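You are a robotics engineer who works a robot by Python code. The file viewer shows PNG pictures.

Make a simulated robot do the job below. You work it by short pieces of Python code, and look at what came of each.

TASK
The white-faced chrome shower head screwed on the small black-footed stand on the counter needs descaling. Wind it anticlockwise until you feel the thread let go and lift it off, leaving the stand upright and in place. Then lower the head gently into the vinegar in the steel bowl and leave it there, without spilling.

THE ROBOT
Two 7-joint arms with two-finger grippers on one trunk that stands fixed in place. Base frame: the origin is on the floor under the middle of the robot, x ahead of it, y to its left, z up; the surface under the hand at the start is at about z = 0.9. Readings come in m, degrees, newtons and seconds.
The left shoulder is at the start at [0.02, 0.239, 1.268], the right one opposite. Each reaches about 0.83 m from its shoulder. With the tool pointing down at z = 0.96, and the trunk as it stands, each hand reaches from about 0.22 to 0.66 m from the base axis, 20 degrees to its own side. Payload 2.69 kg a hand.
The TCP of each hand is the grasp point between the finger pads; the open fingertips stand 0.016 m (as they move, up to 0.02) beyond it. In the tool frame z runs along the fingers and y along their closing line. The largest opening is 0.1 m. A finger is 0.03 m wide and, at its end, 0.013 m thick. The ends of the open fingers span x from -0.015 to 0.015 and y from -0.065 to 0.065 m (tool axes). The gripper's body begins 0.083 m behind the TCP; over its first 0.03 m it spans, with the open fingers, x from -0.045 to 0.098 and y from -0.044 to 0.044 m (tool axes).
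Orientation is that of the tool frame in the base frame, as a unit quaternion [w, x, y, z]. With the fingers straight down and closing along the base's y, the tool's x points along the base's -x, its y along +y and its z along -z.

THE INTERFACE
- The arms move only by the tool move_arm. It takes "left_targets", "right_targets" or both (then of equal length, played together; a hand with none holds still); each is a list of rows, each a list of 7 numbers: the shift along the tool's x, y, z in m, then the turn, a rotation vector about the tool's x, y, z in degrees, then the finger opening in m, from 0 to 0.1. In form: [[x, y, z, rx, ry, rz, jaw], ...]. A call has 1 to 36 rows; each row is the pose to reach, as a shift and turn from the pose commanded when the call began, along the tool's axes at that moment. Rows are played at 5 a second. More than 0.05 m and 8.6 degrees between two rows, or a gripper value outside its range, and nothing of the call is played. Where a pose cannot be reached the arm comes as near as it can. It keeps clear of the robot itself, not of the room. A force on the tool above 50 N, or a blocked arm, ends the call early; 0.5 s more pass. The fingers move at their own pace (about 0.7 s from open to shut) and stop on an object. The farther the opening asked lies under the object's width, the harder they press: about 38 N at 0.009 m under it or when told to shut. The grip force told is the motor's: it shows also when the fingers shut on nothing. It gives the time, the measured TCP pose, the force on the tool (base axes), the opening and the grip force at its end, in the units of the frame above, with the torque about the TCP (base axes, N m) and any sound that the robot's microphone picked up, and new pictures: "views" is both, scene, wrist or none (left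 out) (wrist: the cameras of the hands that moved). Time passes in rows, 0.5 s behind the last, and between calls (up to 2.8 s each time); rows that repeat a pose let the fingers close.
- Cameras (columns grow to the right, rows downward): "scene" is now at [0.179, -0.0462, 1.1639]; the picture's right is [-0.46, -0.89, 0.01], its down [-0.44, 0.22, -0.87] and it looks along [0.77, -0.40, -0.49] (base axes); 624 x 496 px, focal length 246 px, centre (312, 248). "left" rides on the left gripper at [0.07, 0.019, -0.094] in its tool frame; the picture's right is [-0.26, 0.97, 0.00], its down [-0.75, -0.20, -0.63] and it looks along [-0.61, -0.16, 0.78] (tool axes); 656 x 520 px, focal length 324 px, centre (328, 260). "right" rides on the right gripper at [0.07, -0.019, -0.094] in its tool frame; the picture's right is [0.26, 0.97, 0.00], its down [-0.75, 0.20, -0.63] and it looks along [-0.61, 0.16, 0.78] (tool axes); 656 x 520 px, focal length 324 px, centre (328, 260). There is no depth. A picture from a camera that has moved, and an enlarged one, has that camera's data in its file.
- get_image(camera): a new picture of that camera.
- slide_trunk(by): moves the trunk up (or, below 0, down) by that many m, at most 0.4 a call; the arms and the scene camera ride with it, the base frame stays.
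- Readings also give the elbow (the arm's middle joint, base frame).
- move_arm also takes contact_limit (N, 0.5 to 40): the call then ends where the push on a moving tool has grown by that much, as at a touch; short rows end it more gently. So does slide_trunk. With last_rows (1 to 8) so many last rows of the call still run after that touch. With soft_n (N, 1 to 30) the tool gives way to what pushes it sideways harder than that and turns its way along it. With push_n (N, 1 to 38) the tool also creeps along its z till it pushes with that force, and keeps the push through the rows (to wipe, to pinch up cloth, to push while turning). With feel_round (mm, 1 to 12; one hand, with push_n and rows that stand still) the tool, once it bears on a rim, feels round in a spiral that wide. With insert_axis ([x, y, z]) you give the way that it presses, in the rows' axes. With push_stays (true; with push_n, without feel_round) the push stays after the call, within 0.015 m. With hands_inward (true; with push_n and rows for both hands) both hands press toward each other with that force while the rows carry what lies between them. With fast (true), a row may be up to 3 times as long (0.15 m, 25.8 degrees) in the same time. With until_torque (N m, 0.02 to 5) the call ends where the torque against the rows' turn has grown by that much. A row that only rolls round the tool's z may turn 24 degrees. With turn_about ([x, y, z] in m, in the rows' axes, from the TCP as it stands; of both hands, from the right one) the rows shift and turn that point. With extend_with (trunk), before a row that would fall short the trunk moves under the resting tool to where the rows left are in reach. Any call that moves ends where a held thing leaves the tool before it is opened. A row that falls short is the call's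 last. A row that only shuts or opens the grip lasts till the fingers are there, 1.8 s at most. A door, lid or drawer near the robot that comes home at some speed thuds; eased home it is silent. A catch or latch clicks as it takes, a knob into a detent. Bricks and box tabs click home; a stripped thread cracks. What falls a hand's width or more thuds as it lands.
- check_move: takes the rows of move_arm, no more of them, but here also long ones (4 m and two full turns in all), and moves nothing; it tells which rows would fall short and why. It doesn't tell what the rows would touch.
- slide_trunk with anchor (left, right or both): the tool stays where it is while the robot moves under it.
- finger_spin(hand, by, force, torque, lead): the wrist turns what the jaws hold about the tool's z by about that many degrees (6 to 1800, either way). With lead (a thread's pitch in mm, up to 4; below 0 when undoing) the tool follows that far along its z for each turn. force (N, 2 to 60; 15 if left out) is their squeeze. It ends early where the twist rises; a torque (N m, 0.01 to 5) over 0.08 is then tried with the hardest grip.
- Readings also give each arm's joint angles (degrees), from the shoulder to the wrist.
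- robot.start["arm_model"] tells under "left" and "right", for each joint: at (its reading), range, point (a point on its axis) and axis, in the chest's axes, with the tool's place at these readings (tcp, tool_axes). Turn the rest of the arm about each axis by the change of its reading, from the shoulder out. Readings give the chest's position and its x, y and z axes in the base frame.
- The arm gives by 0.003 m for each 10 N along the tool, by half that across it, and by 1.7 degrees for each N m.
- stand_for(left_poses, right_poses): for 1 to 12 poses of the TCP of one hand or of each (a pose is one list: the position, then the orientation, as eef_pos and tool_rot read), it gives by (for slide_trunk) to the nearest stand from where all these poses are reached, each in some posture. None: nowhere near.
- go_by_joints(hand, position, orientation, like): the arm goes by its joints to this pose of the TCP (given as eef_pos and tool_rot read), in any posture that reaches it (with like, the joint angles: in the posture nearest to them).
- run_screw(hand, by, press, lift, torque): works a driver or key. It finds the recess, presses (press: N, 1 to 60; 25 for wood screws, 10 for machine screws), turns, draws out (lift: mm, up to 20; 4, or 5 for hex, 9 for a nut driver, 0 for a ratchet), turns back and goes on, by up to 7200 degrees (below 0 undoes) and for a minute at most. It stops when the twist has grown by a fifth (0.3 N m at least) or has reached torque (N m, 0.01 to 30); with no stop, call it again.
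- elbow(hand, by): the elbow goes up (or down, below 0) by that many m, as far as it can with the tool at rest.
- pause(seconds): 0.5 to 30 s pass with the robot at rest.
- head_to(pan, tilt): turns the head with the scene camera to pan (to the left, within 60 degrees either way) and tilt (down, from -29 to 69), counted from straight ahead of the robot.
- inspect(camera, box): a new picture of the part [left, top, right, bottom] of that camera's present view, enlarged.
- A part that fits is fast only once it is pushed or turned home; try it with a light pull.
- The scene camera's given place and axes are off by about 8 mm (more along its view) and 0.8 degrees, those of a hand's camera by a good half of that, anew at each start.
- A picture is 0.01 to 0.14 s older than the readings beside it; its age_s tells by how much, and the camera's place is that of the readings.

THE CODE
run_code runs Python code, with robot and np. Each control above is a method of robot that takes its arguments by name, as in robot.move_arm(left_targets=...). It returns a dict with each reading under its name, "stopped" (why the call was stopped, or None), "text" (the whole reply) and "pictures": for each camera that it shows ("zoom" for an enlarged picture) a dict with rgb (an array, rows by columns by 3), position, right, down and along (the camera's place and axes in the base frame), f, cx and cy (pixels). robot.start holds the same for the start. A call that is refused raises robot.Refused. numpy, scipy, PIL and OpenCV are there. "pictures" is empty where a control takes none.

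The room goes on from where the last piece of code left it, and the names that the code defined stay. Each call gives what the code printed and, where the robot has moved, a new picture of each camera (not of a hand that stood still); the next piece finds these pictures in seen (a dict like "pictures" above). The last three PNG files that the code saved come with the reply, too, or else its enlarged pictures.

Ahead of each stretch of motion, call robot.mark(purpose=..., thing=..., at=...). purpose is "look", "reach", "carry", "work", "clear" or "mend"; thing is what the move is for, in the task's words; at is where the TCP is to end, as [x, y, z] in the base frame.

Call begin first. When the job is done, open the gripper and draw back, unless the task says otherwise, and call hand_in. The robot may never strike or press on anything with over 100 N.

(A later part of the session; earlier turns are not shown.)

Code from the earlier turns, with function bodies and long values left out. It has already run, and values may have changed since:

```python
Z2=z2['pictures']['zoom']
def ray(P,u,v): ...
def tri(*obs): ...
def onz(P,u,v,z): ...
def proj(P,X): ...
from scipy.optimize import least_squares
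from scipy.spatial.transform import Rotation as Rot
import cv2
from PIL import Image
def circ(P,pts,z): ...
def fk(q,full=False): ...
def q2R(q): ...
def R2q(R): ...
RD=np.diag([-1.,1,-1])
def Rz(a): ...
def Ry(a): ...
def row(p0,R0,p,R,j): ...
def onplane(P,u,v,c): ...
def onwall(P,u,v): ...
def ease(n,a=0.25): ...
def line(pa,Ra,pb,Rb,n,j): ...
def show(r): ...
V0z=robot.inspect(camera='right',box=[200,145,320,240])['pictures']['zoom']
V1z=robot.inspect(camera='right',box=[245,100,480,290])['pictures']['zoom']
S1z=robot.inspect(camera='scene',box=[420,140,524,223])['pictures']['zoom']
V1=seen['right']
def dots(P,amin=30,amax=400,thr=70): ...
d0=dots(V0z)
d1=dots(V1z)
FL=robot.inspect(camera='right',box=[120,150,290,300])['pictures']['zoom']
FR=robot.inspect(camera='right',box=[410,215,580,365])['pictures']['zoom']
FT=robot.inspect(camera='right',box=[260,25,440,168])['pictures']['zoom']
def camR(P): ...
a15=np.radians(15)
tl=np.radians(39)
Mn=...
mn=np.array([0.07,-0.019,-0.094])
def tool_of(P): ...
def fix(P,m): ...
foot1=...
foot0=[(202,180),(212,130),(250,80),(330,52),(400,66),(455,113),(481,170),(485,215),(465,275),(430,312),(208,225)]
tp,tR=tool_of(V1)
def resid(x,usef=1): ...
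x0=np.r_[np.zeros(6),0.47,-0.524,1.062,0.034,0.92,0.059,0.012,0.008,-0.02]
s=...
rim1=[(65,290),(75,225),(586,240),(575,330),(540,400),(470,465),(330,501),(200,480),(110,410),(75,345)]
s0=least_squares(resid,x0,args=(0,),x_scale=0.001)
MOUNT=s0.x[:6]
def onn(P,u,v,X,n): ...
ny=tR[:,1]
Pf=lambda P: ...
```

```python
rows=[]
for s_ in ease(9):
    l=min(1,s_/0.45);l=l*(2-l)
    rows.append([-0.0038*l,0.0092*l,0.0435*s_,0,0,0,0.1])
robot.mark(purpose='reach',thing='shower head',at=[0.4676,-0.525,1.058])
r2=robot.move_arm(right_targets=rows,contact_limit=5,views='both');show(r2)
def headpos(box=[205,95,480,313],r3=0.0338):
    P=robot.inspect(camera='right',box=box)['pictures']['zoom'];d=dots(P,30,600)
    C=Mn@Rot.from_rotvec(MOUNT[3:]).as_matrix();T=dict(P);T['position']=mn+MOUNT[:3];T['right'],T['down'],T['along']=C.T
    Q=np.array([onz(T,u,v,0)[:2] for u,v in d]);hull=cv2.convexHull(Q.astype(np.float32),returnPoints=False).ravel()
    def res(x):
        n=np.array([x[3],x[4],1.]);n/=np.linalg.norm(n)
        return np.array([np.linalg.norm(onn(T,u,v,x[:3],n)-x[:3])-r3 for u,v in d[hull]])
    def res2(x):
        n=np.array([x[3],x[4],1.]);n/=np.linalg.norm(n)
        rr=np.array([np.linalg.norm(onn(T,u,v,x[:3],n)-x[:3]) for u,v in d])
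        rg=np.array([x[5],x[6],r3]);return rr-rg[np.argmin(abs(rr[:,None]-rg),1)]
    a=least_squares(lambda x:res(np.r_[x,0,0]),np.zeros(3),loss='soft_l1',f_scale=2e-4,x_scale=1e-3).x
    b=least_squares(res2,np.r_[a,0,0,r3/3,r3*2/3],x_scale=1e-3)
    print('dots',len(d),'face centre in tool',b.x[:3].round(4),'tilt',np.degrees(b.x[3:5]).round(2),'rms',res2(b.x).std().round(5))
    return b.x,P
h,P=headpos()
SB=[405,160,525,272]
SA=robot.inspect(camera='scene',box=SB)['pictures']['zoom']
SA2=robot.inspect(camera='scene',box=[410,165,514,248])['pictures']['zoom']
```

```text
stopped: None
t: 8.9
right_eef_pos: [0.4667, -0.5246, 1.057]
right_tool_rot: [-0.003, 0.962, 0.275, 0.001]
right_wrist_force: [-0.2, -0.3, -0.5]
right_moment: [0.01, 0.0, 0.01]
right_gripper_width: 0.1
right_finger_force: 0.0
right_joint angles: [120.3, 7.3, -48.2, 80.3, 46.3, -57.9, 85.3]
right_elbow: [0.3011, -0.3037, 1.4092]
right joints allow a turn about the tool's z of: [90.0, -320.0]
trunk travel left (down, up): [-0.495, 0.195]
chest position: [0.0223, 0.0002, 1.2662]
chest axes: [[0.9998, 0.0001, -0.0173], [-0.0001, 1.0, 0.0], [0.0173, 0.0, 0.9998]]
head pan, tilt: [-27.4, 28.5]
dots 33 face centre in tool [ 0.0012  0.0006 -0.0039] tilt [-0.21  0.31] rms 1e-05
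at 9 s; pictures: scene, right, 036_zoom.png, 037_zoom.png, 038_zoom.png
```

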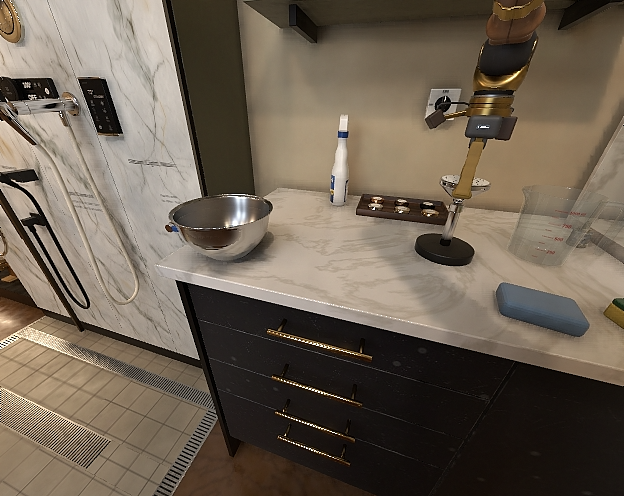

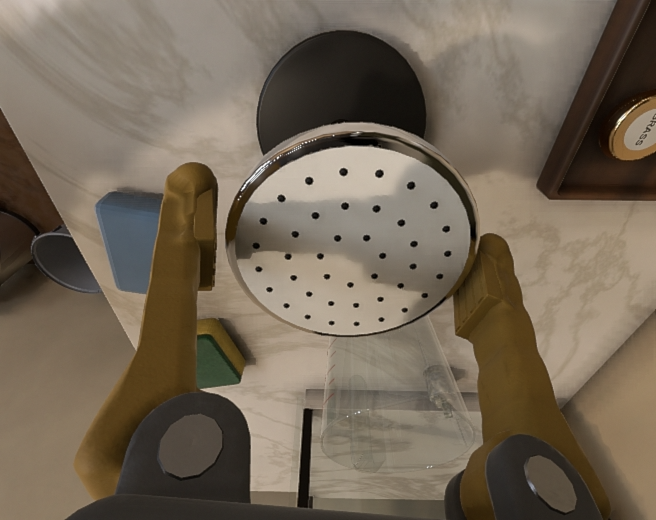

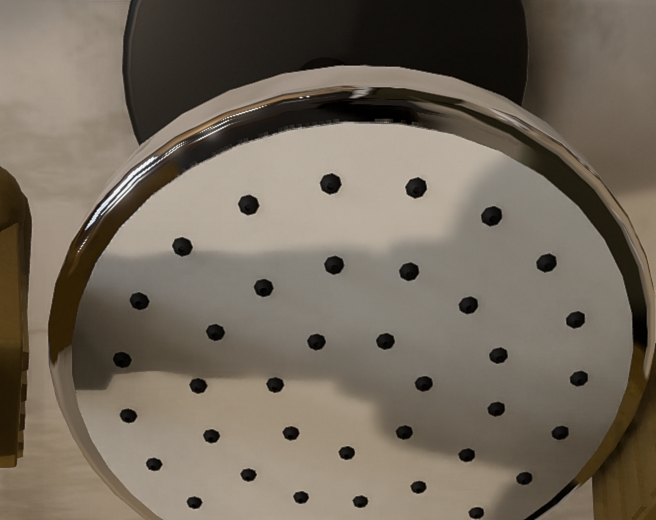

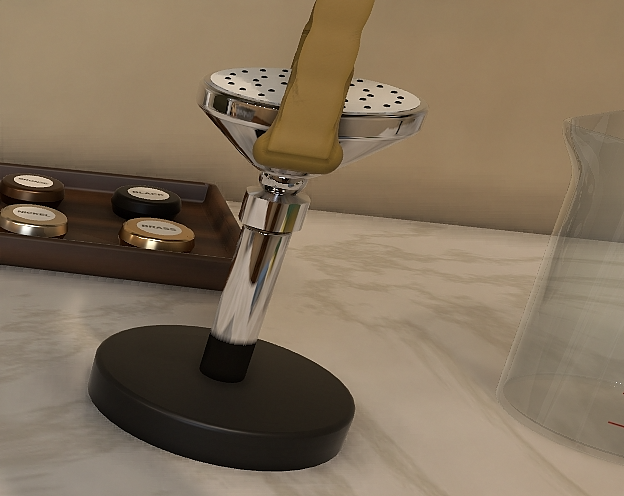

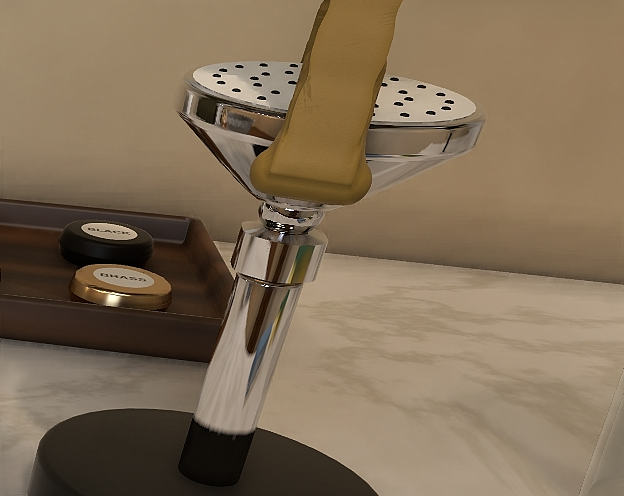

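```python
HB=[205,112,500,346]
FB=[400,205,504,288]
FA0=robot.inspect(camera='scene',box=FB)['pictures']['zoom']
robot.mark(purpose='reach',thing='shower head',at=[0.468,-0.525,1.058])
r3=robot.move_arm(right_targets=[[0.001,0.0005,0,0,0,0,0.096],[0.001,0.0005,0,0,0,0,0.086]]);show(r3)
h,P=headpos(HB)
if r3['right_finger_force']>8 and np.linalg.norm(r3['right_wrist_force'])<8:
    robot.mark(purpose='work',thing='shower head',at=[0.468,-0.525,1.058])
    r4=robot.move_arm(right_targets=[[0,0,-0.0018*a/360,0,0,-a,0.086] for a in (3,8,14,19,22)],until_torque=0.6);show(r4)
    h,P=headpos(HB)
    FA1=robot.inspect(camera='scene',box=FB)['pictures']['zoom']
    Image.fromarray(np.hstack([FA0['rgb'],FA1['rgb']])).save('foot.png')
    Image.fromarray(np.clip(128+4*(FA1['rgb'].astype(float)-FA0['rgb']),0,255).astype(np.uint8)).save('diff.png')
```

```text
stopped: None
t: 9.6
right_eef_pos: [0.4681, -0.5249, 1.057]
right_tool_rot: [-0.003, 0.962, 0.274, -0.001]
right_wrist_force: [-0.2, -2.2, -0.3]
right_moment: [-0.04, 0.04, 0.01]
right_gripper_width: 0.0945
right_finger_force: 27.5
right_joint angles: [120.1, 7.4, -48.3, 79.8, 46.2, -58.1, 85.6]
right_elbow: [0.3042, -0.3012, 1.4081]
right joints allow a turn about the tool's z of: [90.0, -320.0]
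trunk travel left (down, up): [-0.495, 0.195]
chest position: [0.022, -0.0, 1.2662]
chest axes: [[0.9999, 0.0001, -0.0171], [-0.0001, 1.0, 0.0002], [0.0171, -0.0002, 0.9999]]
head pan, tilt: [-27.4, 28.5]
dots 36 face centre in tool [ 0.0009 -0.0005 -0.0044] tilt [-0.12  0.32] rms 1e-05
stopped: None
t: 11.6
right_eef_pos: [0.4682, -0.525, 1.0571]
right_tool_rot: [-0.003, 0.892, 0.452, 0.0]
right_wrist_force: [-1.6, -3.8, 0.4]
right_moment: [0.12, 0.22, -0.07]
right_gripper_width: 0.0945
right_finger_force: 28.3
right_joint angles: [121.8, 8.9, -45.6, 79.7, 42.2, -56.4, 65.9]
right_elbow: [0.2993, -0.3102, 1.4156]
right joints allow a turn about the tool's z of: [110.0, -290.0]
trunk travel left (down, up): [-0.495, 0.195]
chest position: [0.0221, -0.0002, 1.2663]
chest axes: [[0.9999, 0.0, -0.0172], [0.0, 1.0, 0.0004], [0.0172, -0.0004, 0.9999]]
head pan, tilt: [-27.4, 28.5]
dots 38 face centre in tool [ 0.0009 -0.0005 -0.0044] tilt [-0.12  0.34] rms 1e-05
at 12 s; pictures: scene, right, foot.png, diff.png
```

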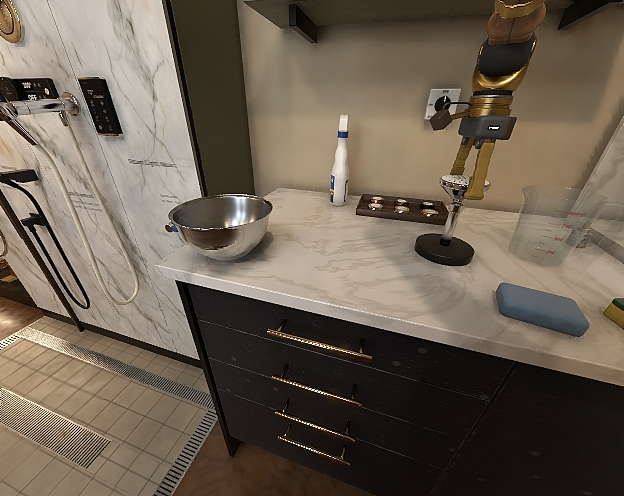

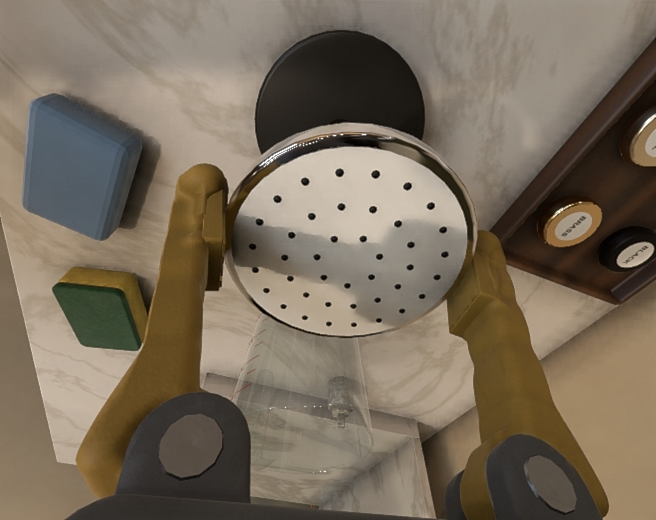

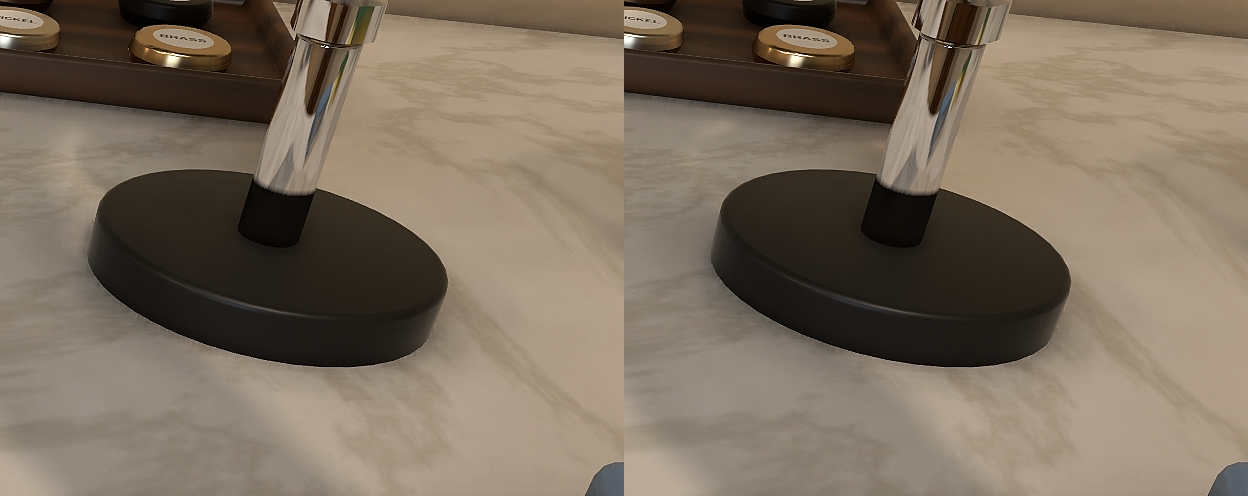

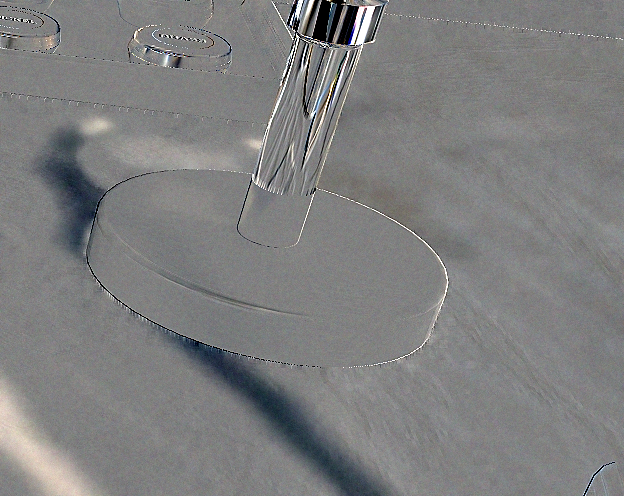

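```python
robot.mark(purpose='work',thing='shower head',at=[0.468,-0.525,1.06])
r5=robot.finger_spin(hand='right',by=-360,force=20,lead=-1.8);show(r5)
h,P=headpos(HB)
SA3=robot.inspect(camera='scene',box=[410,165,514,248])['pictures']['zoom']
FA2=robot.inspect(camera='scene',box=FB)['pictures']['zoom']
Image.fromarray(np.vstack([np.hstack([SA2['rgb'],SA3['rgb']]),np.hstack([FA0['rgb'],FA2['rgb']])])).save('cmp.png')
```

```text
stopped: None
t: 28.0
right_eef_pos: [0.4674, -0.5244, 1.0591]
right_tool_rot: [0.002, -0.451, 0.892, 0.005]
right_wrist_force: [-0.4, 0.6, -0.3]
right_mean force: [0.2, -0.64, 0.44]
right_moment: [0.01, -0.01, 0.02]
right_gripper_width: 0.0998
right_finger_force: 0.0
right_joint angles: [137.2, 34.5, -12.8, 79.9, -18.4, -49.9, -75.5]
right_elbow: [0.2189, -0.4283, 1.4435]
trunk travel left (down, up): [-0.494, 0.196]
chest position: [0.0223, 0.0001, 1.2663]
chest axes: [[0.9998, 0.0, -0.0173], [0.0, 1.0, 0.0001], [0.0173, -0.0001, 0.9998]]
head pan, tilt: [-27.4, 28.5]
fingers rolled: -360.0
strokes: 3
dots 38 face centre in tool [ 0.0008 -0.0015 -0.0046] tilt [ 0.16 -0.36] rms 1e-05
at 28 s; pictures: scene, right, cmp.png
```

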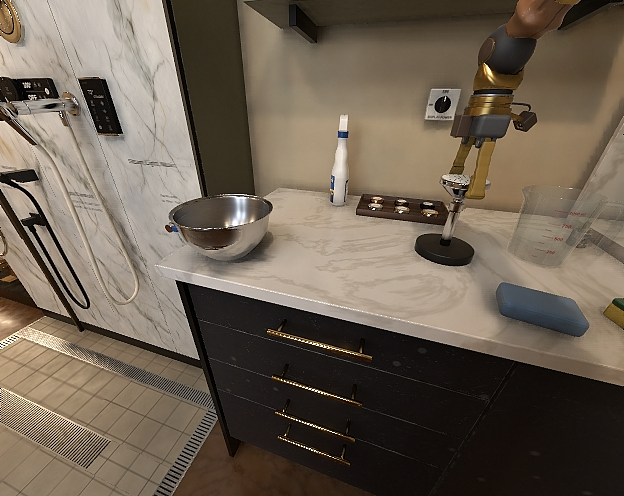

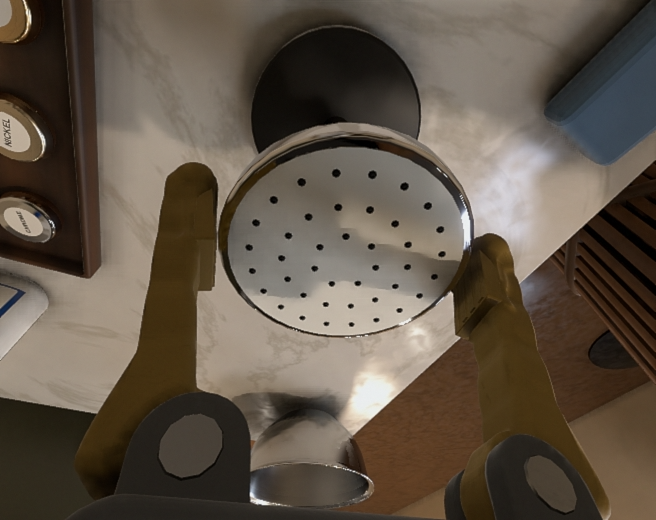

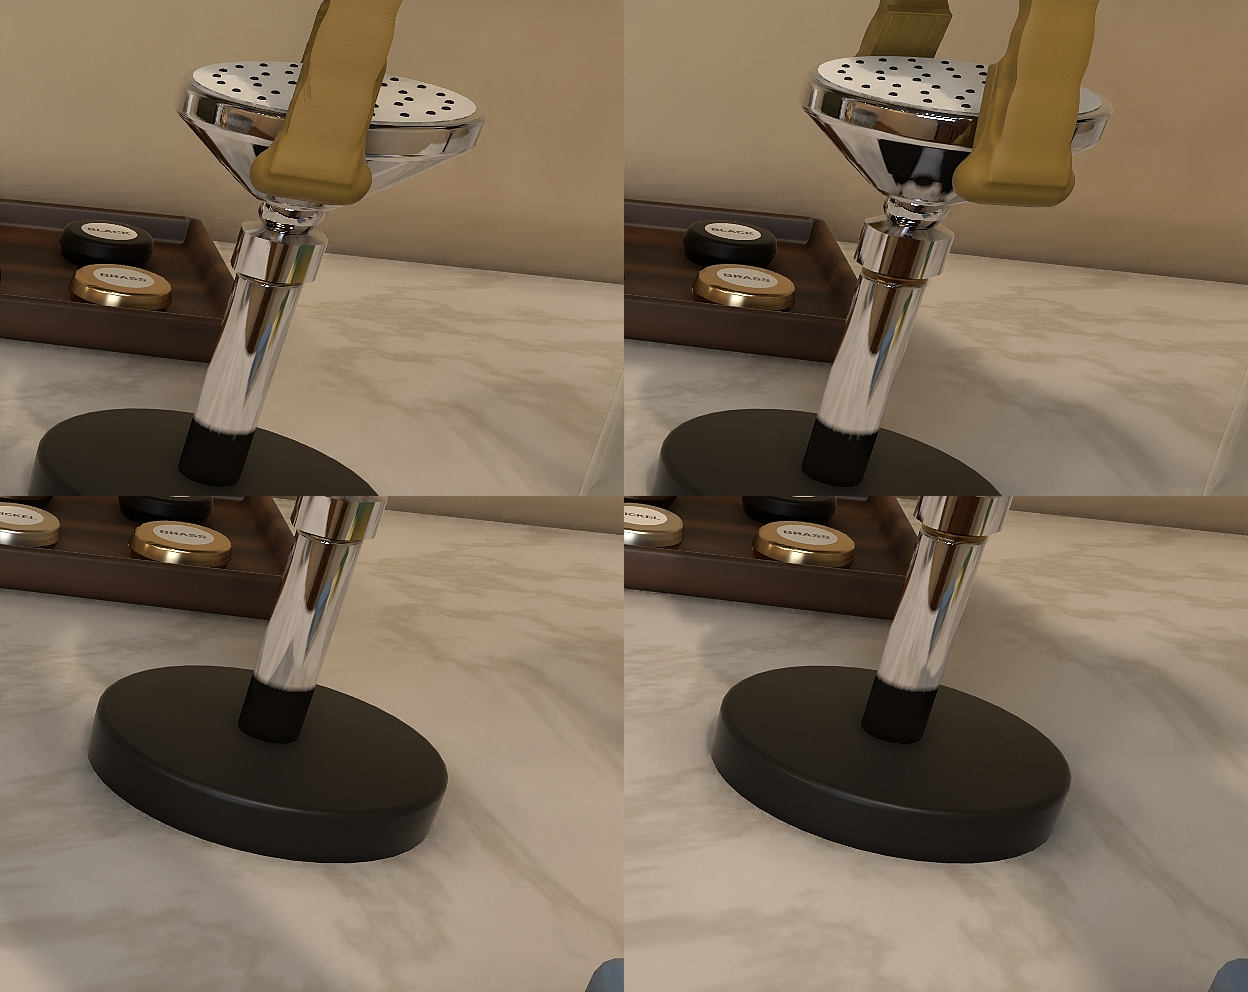

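```python
V2=seen['right']
robot.mark(purpose='work',thing='shower head',at=[0.468,-0.525,1.066])
r6=robot.finger_spin(hand='right',by=-1440,force=20,lead=-1.9);show(r6)
h,P=headpos(HB)
SA4=robot.inspect(camera='scene',box=[410,165,514,248])['pictures']['zoom']
FA3=robot.inspect(camera='scene',box=FB)['pictures']['zoom']
Image.fromarray(np.vstack([np.hstack([SA3['rgb'],SA4['rgb']]),np.hstack([FA0['rgb'],FA3['rgb']])])).save('cmp.png')
```

```text
stopped: None
t: 93.6
right_eef_pos: [0.4684, -0.5244, 1.0658]
right_tool_rot: [0.007, 0.976, -0.216, -0.001]
right_wrist_force: [-0.2, 0.4, 0.1]
right_mean force: [-0.31, -0.12, -0.47]
right_moment: [-0.03, -0.02, 0.05]
right_gripper_width: 0.0998
right_finger_force: 0.0
right_joint angles: [139.1, 49.6, 6.6, 80.1, -48.8, -60.0, -158.4]
right_elbow: [0.1806, -0.4819, 1.408]
trunk travel left (down, up): [-0.494, 0.196]
chest position: [0.0222, 0.0002, 1.2663]
chest axes: [[0.9999, 0.0, -0.0173], [0.0, 1.0, 0.0001], [0.0173, -0.0001, 0.9999]]
head pan, tilt: [-27.4, 28.5]
fingers rolled: -1360.0
strokes: 9
dots 41 face centre in tool [ 0.0003 -0.0001 -0.0043] tilt [-0.03 -0.8 ] rms 1e-05
at 94 s; pictures: scene, right, left, cmp.png
```

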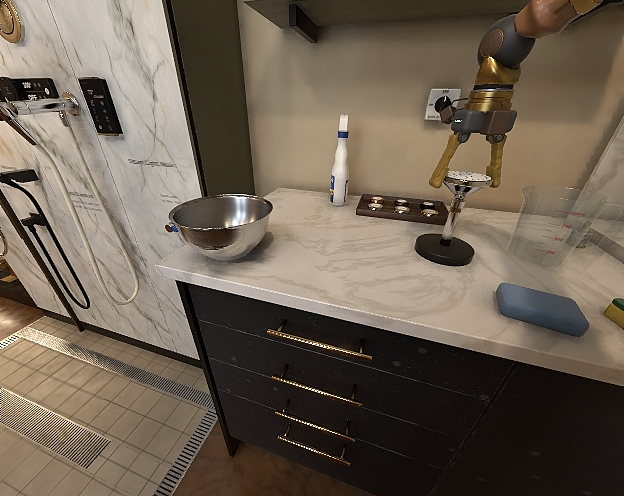

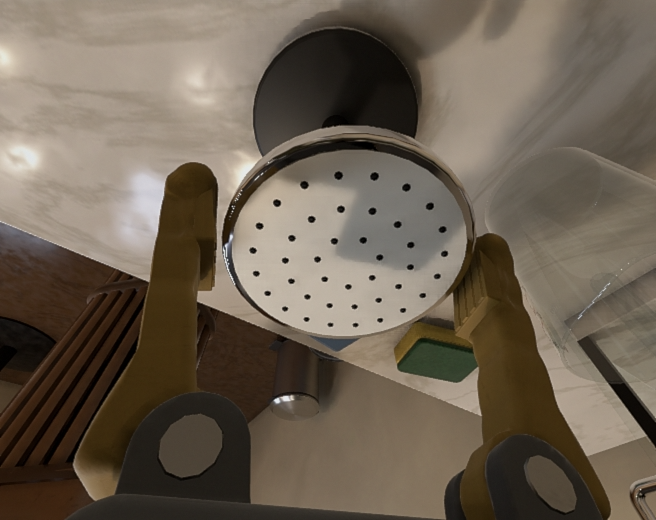

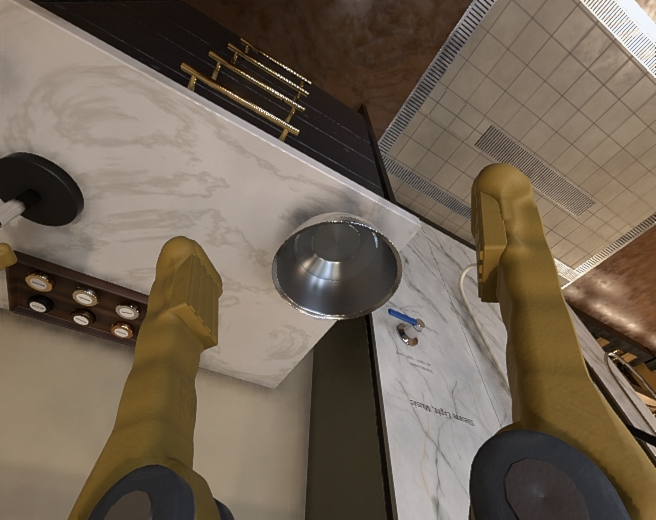

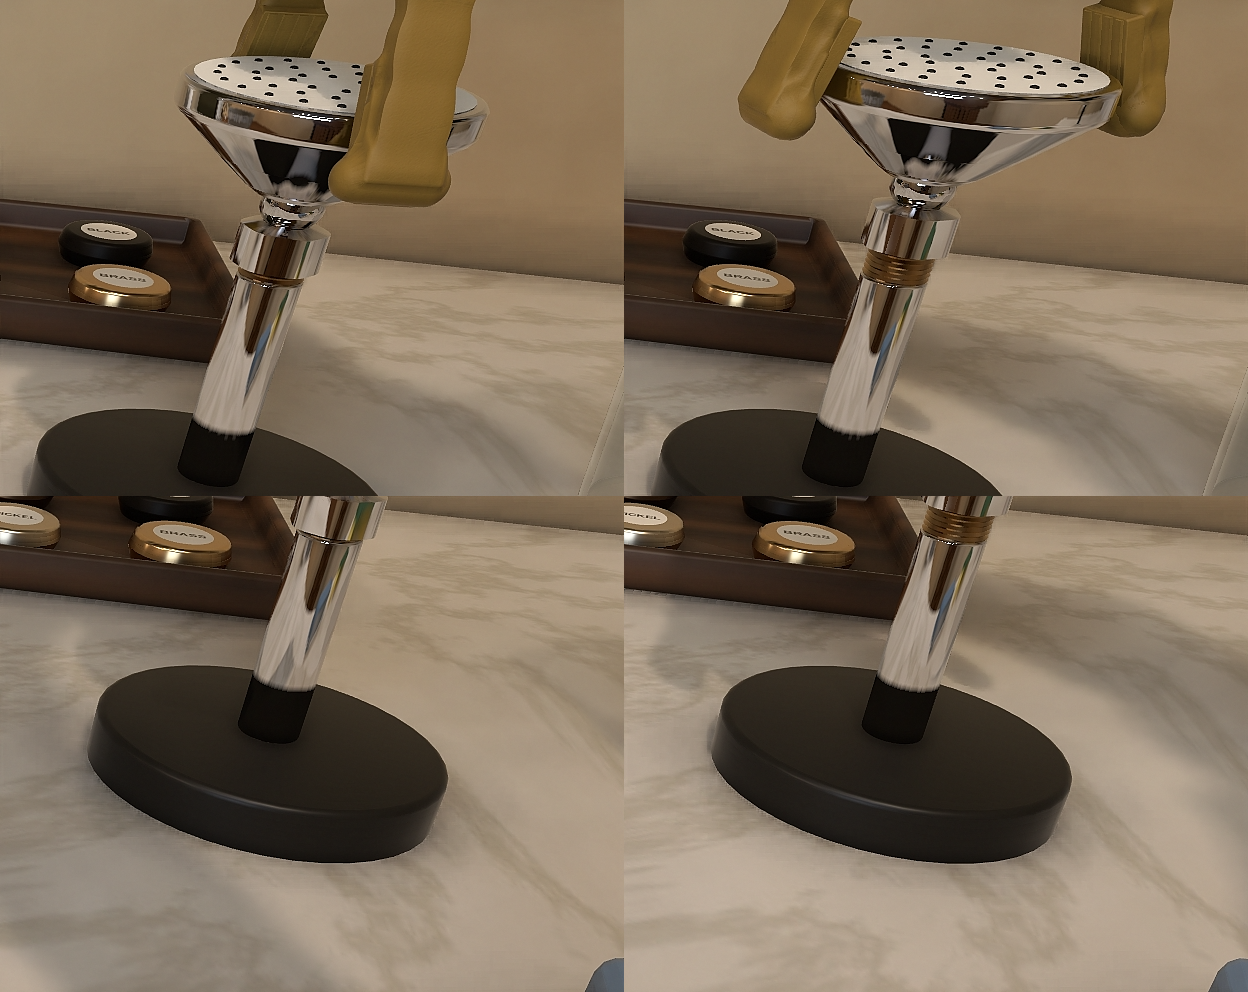

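```python
print(r6['text']);print([k for k in r6])
T1=robot.inspect(camera='scene',box=[440,192,474,219])['pictures']['zoom']
V3=seen['right'];L3=seen['left']
print(tool_of(V3))
```

```text
t: 93.6
left_eef_pos: [0.4257, -0.0367, 1.2822]
left_tool_rot: [0.0, 0.0, 1.0, 0.001]
left_wrist_force: [0.5, 0.0, -0.3]
left_mean force: [-0.13, -0.15, -0.11]
left_moment: [0.03, 0.06, 0.0]
left_gripper_width: 0.1002
left_finger_force: 0.1
left_joint angles: [151.9, -8.8, 43.2, 77.3, -14.2, -76.0, 45.7]
left_elbow: [0.1865, 0.1725, 1.5386]
right_eef_pos: [0.4684, -0.5244, 1.0658]
right_tool_rot: [0.007, 0.976, -0.216, -0.001]
right_wrist_force: [-0.2, 0.4, 0.1]
right_mean force: [-0.31, -0.12, -0.47]
right_moment: [-0.03, -0.02, 0.05]
right_gripper_width: 0.0998
right_finger_force: 0.0
right_joint angles: [139.1, 49.6, 6.6, 80.1, -48.8, -60.0, -158.4]
right_elbow: [0.1806, -0.4819, 1.408]
trunk travel left (down, up): [-0.494, 0.196]
chest position: [0.0222, 0.0002, 1.2663]
chest axes: [[0.9999, 0.0, -0.0173], [0.0, 1.0, 0.0001], [0.0173, -0.0001, 0.9999]]
head pan, tilt: [-27.4, 28.5]
fingers rolled: -1360.0
strokes: 9
['stopped', 'text', 't', 'left_eef_pos', 'left_tool_rot', 'left_wrist_force', 'left_mean force', 'left_moment', 'left_gripper_width', 'left_finger_force', 'left_joint angles', 'left_elbow', 'right_eef_pos', 'right_tool_rot', 'right_wrist_force', 'right_mean force', 'right_moment', 'right_gripper_width', 'right_finger_force', 'right_joint angles', 'right_elbow', 'trunk travel left (down, up)', 'chest position', 'chest axes', 'head pan, tilt', 'fingers rolled', 'strokes', 'pictures']
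(array([ 0.46848597, -0.52518958,  1.06542404]), array([[ 0.9058809 , -0.42345601, -0.00805008],
       [-0.42352884, -0.90578863, -0.0130491 ],
       [-0.00176595,  0.01523037, -0.99988245]]))
at 94 s; pictures: 057_zoom.png
```

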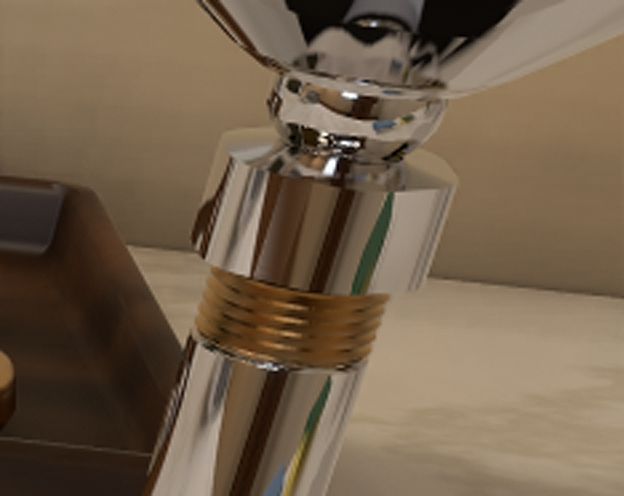

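```python
robot.mark(purpose='work',thing='shower head',at=[0.468,-0.525,1.07])
rows=[]
for a,k in zip((3,11,27,48,71,94,117,138,155,166,170),(0.4,1,1,1,1,1,1,1,1,1,1)):
    rv=(Rot.from_rotvec([0.8*k,0,0],degrees=True)*Rot.from_rotvec([0,0,a],degrees=True)).as_rotvec(degrees=True)
    rows.append([-0.0004*k,0.0006*k,0,*map(float,rv),0.1])
r7=robot.move_arm(right_targets=rows);show(r7)
h,P=headpos(HB)
if r7['stopped'] is None and abs(h[0]-0.0008)<0.0015 and abs(h[1]+0.0007)<0.0015:
    r8=robot.finger_spin(hand='right',by=-850,force=20,lead=-1.8);show(r8)
    h,P=headpos(HB)
T2=robot.inspect(camera='scene',box=[410,160,514,243])['pictures']['zoom']
```

```text
stopped: None
t: 96.5
right_eef_pos: [0.4676, -0.5247, 1.0658]
right_tool_rot: [0.0, 0.134, 0.991, 0.001]
right_wrist_force: [0.1, 0.3, -1.0]
right_moment: [0.01, -0.01, 0.01]
right_gripper_width: 0.0998
right_finger_force: 0.1
right_joint angles: [135.0, 25.8, -22.8, 80.1, 0.1, -48.7, -18.6]
right_elbow: [0.2418, -0.393, 1.4508]
right joints allow a turn about the tool's z of: [220.0, -190.0]
trunk travel left (down, up): [-0.494, 0.196]
chest position: [0.0222, 0.0001, 1.2663]
chest axes: [[0.9999, 0.0, -0.0173], [0.0, 1.0, 0.0001], [0.0173, -0.0001, 0.9999]]
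head pan, tilt: [-27.4, 28.5]
dots 39 face centre in tool [-0.0003  0.0003 -0.005 ] tilt [-0.08 -0.05] rms 1e-05
stopped: it has come off its thread and is still held
t: 103.1
right_eef_pos: [0.4685, -0.5241, 1.0713]
right_tool_rot: [0.0, 0.977, -0.215, -0.001]
right_wrist_force: [-0.2, -0.1, -1.6]
right_moment: [0.01, 0.03, 0.01]
right_gripper_width: 0.0957
right_finger_force: 37.6
right_joint angles: [139.8, 50.0, 6.7, 79.9, -48.3, -60.6, -159.1]
right_elbow: [0.1783, -0.4814, 1.4099]
trunk travel left (down, up): [-0.494, 0.196]
chest position: [0.0223, -0.0, 1.2663]
chest axes: [[0.9998, 0.0, -0.0174], [0.0, 1.0, 0.0002], [0.0174, -0.0002, 0.9998]]
head pan, tilt: [-27.4, 28.5]
fingers rolled: -170.0
strokes: 2
stopped: it has come off its thread and is still held
dots 41 face centre in tool [ 0.0002 -0.0004 -0.0045] tilt [0.12 0.05] rms 1e-05
at 103 s; pictures: scene, right, 059_zoom.png, 061_zoom.png, 062_zoom.png
```

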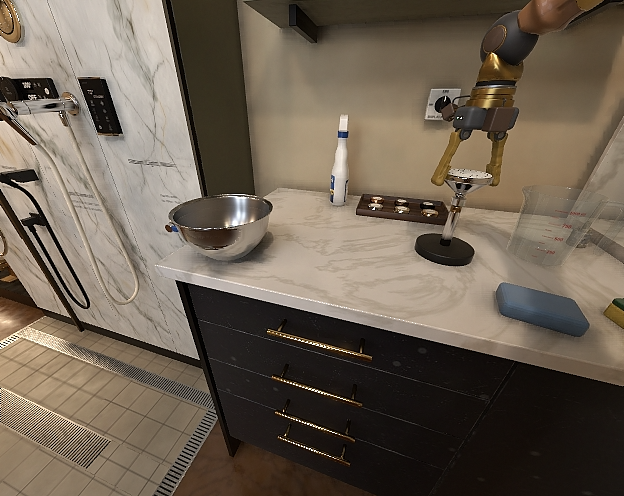

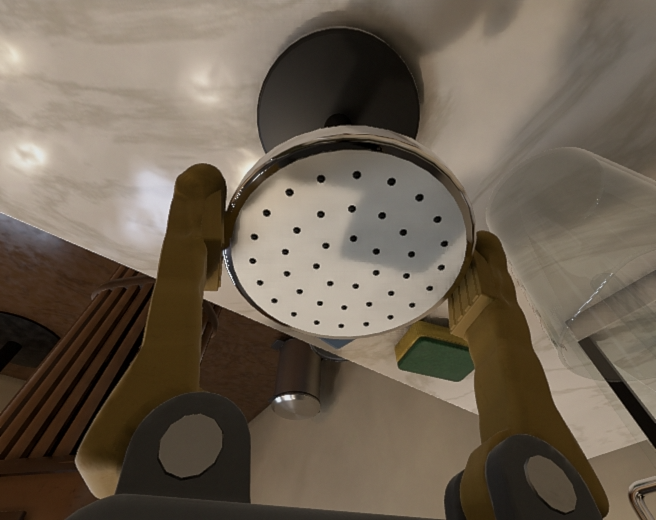

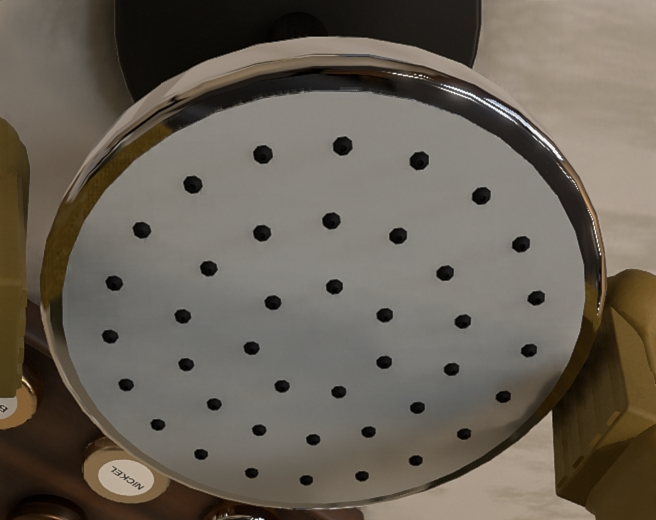

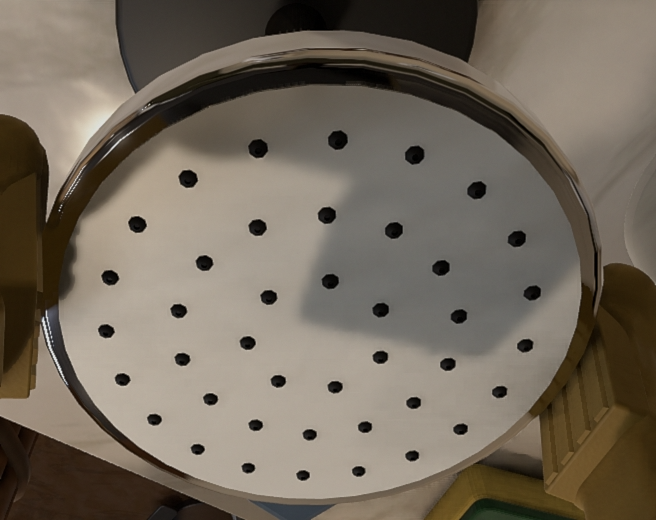

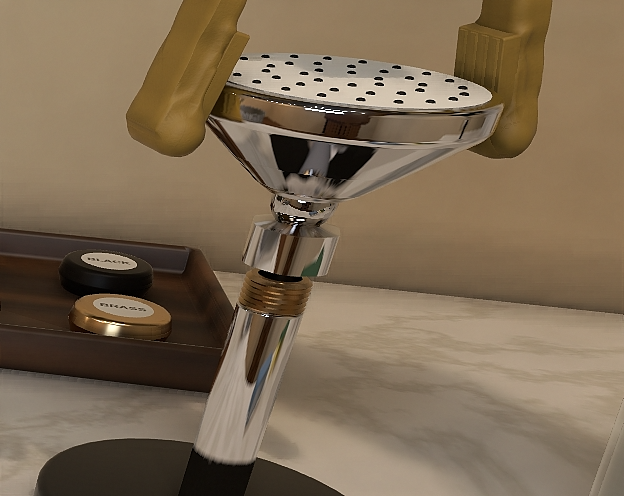

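```python
G=robot.inspect(camera='scene',box=[425,65,545,160])['pictures']['zoom']
LB=robot.inspect(camera='left',box=[260,200,420,327])['pictures']['zoom']
im=Image.fromarray(r2['pictures']['scene']['rgb'][60:210,410:540]).resize((520,600),Image.BICUBIC)
im2=Image.fromarray(V2['rgb'][395:515,235:395]).resize((800,600),Image.BICUBIC)
Image.fromarray(np.hstack([np.array(im),np.array(im2)])).save('side.png')
Image.fromarray(G['rgb']).save('g.png');Image.fromarray(LB['rgb']).save('lb.png')
print({a:b for a,b in LB.items() if a!='rgb'})
```

```text
{'position': array([ 0.3572, -0.0193,  1.3758]), 'right': array([0.2572, 0.9663, 0.0035]), 'down': array([ 0.7514, -0.2022,  0.6281]), 'along': array([ 0.6076, -0.1589, -0.7781]), 'f': 1324.9, 'cx': 278.9, 'cy': 245.7, 'age_s': 0.115}
at 103 s; pictures: side.png, g.png, lb.png
```

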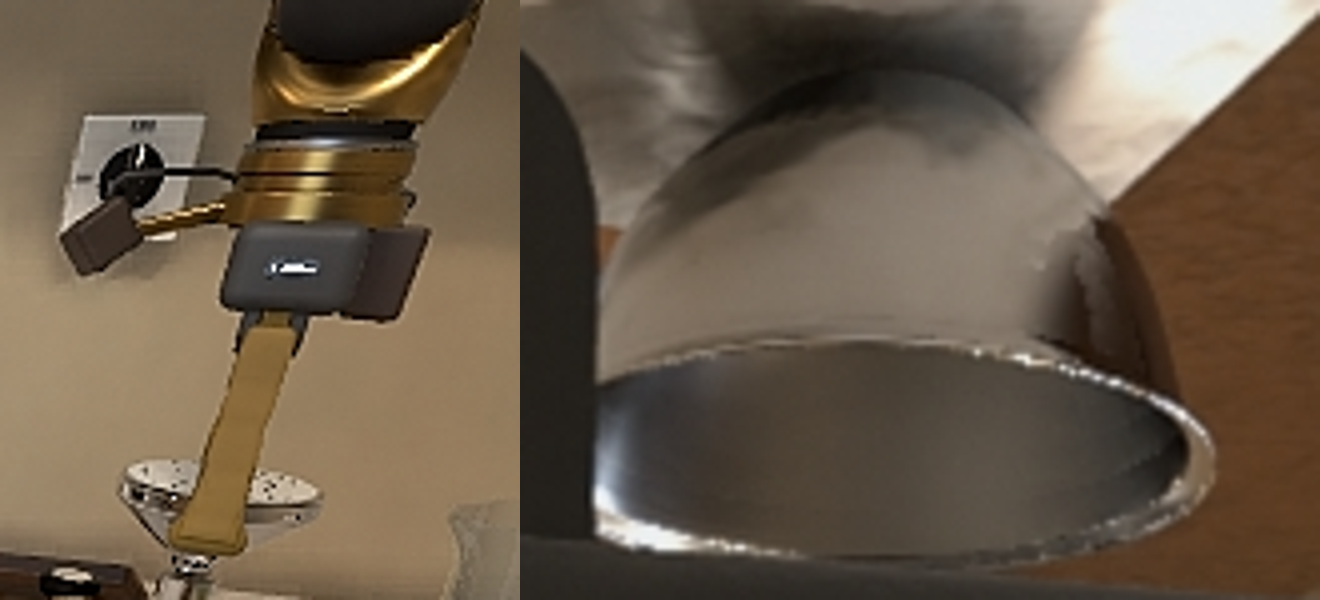

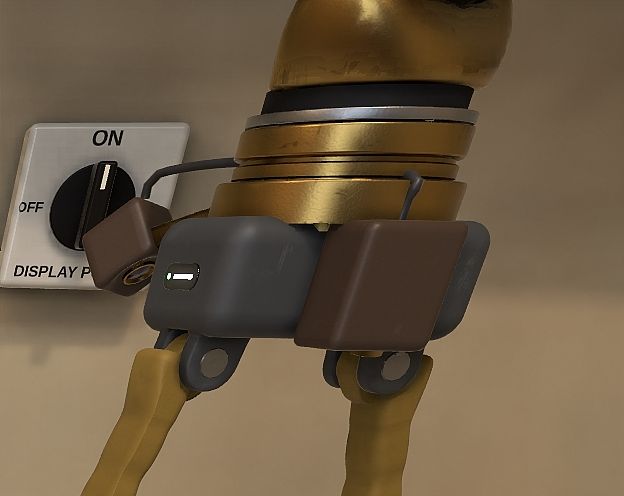

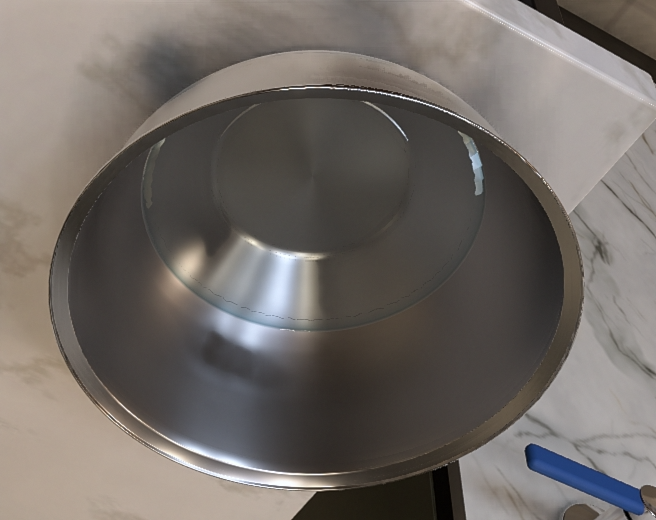

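```python
rimV2=[(235+(u-520+.5)/5-.5,395+(v+.5)/5-.5) for u,v in [(600,383),(700,351),(850,337),(1000,346),(1100,371),(1180,408),(1216,460),(1190,512),(1100,547),(980,568)]]
rimLB=[(49,285),(62,225),(110,160),(200,107),(330,85),(440,103),(520,155),(570,220),(584,285),(560,370),(490,443),(400,481),(320,490),(220,476),(130,428),(72,360)]
for z in (0.98,0.985,0.99,0.995,1.0): print(z,circ(fix(V2,MOUNT),rimV2,z),circ(LB,rimLB,z))
cp,cR=tool_of(seen['right']);cR=q2R(r8['right_tool_rot']);print(cp,cR.round(3))
def lean(az,th): return Rz(az)@Ry(-th)@RD@Rz(180)
from scipy.interpolate import CubicSpline
def carry(goal,Rg,n=30,j=0.08):
    c=np.array([cp,cp+[0,0,0.05],cp+[0,0,0.08],(cp+goal)/2+[0.02,0,0.05],goal+[0,0,0.04],goal])
    from scipy.special import comb
    t=np.linspace(0,1,400);B=sum(comb(5,i)*(t**i*(1-t)**(5-i))[:,None]*c[i] for i in range(6))
    L=np.r_[0,np.cumsum(np.linalg.norm(np.diff(B,axis=0),axis=1))];L/=L[-1]
    rv=Rot.from_matrix(cR.T@Rg).as_rotvec();out=[]
    for s_ in ease(n,0.35):
        p=np.array([np.interp(s_,L,B[:,k]) for k in range(3)]);k=np.clip((s_-0.06)/0.94,0,1)
        out.append(row(cp,cR,p,cR@Rot.from_rotvec(rv*k).as_matrix(),j))
    return out
BC=np.array([0.695,-0.093])
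for az in (10,20,30,40):
  for th in (36,40):
    Rg=lean(az,th);u=np.array([np.cos(np.radians(az)),np.sin(np.radians(az))])
    rows=carry(np.r_[BC,1.075],Rg)+[row(cp,cR,np.r_[BC+0.012*u,z],Rg,0.08) for z in (1.03,0.99,0.955)]+[row(cp,cR,np.r_[BC-0.003*u,0.943],lean(az,th-4),0.08)]
    print(az,th,robot.check_move(right_targets=rows)['text'])
print(np.round(rows[:9],4))
```

```text
0.98 (array([ 0.7039, -0.0413]), np.float64(0.1104), 0.0013) (array([ 0.7037, -0.0938]), np.float64(0.1065), 0.0013)
0.985 (array([ 0.6964, -0.0574]), np.float64(0.1072), 0.0013) (array([ 0.6993, -0.0928]), np.float64(0.1052), 0.0013)
0.99 (array([ 0.6889, -0.0735]), np.float64(0.104), 0.0012) (array([ 0.6949, -0.0919]), np.float64(0.1038), 0.0013)
0.995 (array([ 0.6814, -0.0896]), np.float64(0.1008), 0.0012) (array([ 0.6905, -0.0909]), np.float64(0.1025), 0.0012)
1.0 (array([ 0.674 , -0.1057]), np.float64(0.0976), 0.0012) (array([ 0.6862, -0.09  ]), np.float64(0.1011), 0.0012)
[ 0.46731848 -0.52519573  1.07012891] [[ 0.908 -0.42  -0.002]
 [-0.42  -0.908  0.   ]
 [-0.002  0.    -1.   ]]
10 36 every row is in reach
10 40 every row is in reach
20 36 every row is in reach
20 40 every row is in reach
30 36 right hand would fall short: row 31, 32, 33, 34 (row 31: joint 7 at its end (1 is at the shoulder); short by 0.014 m and 0.0 degrees; another posture of the arm reaches the last pose; with extend_with the robot looks for a place from which the rows are in reach)
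30 40 right hand would fall short: row 33, 34 (row 33: joint 7 at its end (1 is at the shoulder); short by 0.025 m and 0.0 degrees; another posture of the arm reaches the last pose; with extend_with the robot looks for a place from which the rows are in reach)
40 36 right hand would fall short: row 23, 24, 25, 26, 27, 28, 29, 30, 31, 32, 33, 34 (row 23: joint 7 at its end (1 is at the shoulder); short by 0.017 m and 3.0 degrees; another posture of the arm reaches the last pose; with extend_with the robot looks for a place from which the rows are in reach)
40 40 right hand would fall short: row 23, 24, 25, 26, 27, 28, 29, 30, 31, 32, 33, 34 (row 23: joint 7 at its end (1 is at the shoulder); short by 0.006 m and 1.0 degrees; another posture of the arm reaches the last pose; with extend_with the robot looks for a place from which the rows are in reach)
[[-0.0000e+00  0.0000e+00 -1.3000e-03  0.0000e+00  0.0000e+00  0.0000e+00
   8.0000e-02]
 [-0.0000e+00 -0.0000e+00 -5.2000e-03  0.0000e+00  0.0000e+00  0.0000e+00
   8.0000e-02]
 [ 0.0000e+00 -3.0000e-04 -1.1700e-02  0.0000e+00  0.0000e+00  0.0000e+00
   8.0000e-02]
 [ 2.0000e-04 -1.7000e-03 -2.0600e-02  0.0000e+00  0.0000e+00  0.0000e+00
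   8.0000e-02]
 [ 7.0000e-04 -6.5000e-03 -3.1100e-02  2.5200e-02  3.9900e-02 -6.9300e-02
   8.0000e-02]
 [ 1.8000e-03 -1.7100e-02 -4.0400e-02  6.6950e-01  1.0597e+00 -1.8432e+00
   8.0000e-02]
 [ 3.3000e-03 -3.2500e-02 -4.7100e-02  1.4311e+00  2.2649e+00 -3.9396e+00
   8.0000e-02]
 [ 5.0000e-03 -5.1300e-02 -5.1500e-02  2.3097e+00  3.6556e+00 -6.3585e+00
   8.0000e-02]
 [ 6.9000e-03 -7.3100e-02 -5.4400e-02  3.3055e+00  5.2316e+00 -9.1000e+00
   8.0000e-02]]
at 103 s; pictures: scene
```

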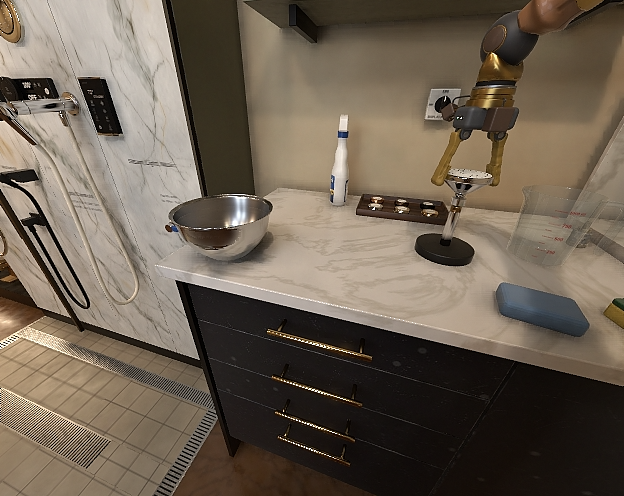

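```python
AZ,TH=10,40
goal=np.array([0.69,-0.09,1.07]);Rg=lean(AZ,TH)
rows=carry(goal,Rg,n=28,j=0.085)
ck=robot.check_move(right_targets=rows)['text'];print(ck)
if 'every row' in ck:
    robot.mark(purpose='carry',thing='shower head',at=[0.70,-0.088,0.955])
    r9=robot.move_arm(right_targets=rows,views='both');show(r9)
    h,P=headpos(HB)
    FA4=robot.inspect(camera='scene',box=[400,190,504,273])['pictures']['zoom']
    B1=robot.inspect(camera='scene',box=[130,110,330,270])['pictures']['zoom']
```

```text
every row is in reach
stopped: None
t: 109.3
right_eef_pos: [0.6908, -0.0893, 1.0703]
right_tool_rot: [-0.029, 0.936, 0.082, 0.34]
right_wrist_force: [-0.4, 0.0, -2.1]
right_moment: [-0.01, 0.03, -0.03]
right_gripper_width: 0.0957
right_finger_force: 37.5
right_joint angles: [120.5, -4.6, 17.5, 72.0, -57.8, -13.9, -129.3]
right_elbow: [0.3107, -0.2038, 1.4057]
right joints allow a turn about the tool's z of: [190.0, -40.0]
trunk travel left (down, up): [-0.494, 0.196]
chest position: [0.0225, 0.0002, 1.2663]
chest axes: [[0.9998, 0.0, -0.0175], [0.0, 1.0, 0.0001], [0.0175, -0.0001, 0.9998]]
head pan, tilt: [-27.4, 28.5]
dots 39 face centre in tool [ 0.0002 -0.0004 -0.0044] tilt [0.03 0.02] rms 1e-05
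at 109 s; pictures: scene, right, 077_zoom.png, 078_zoom.png, 079_zoom.png
```

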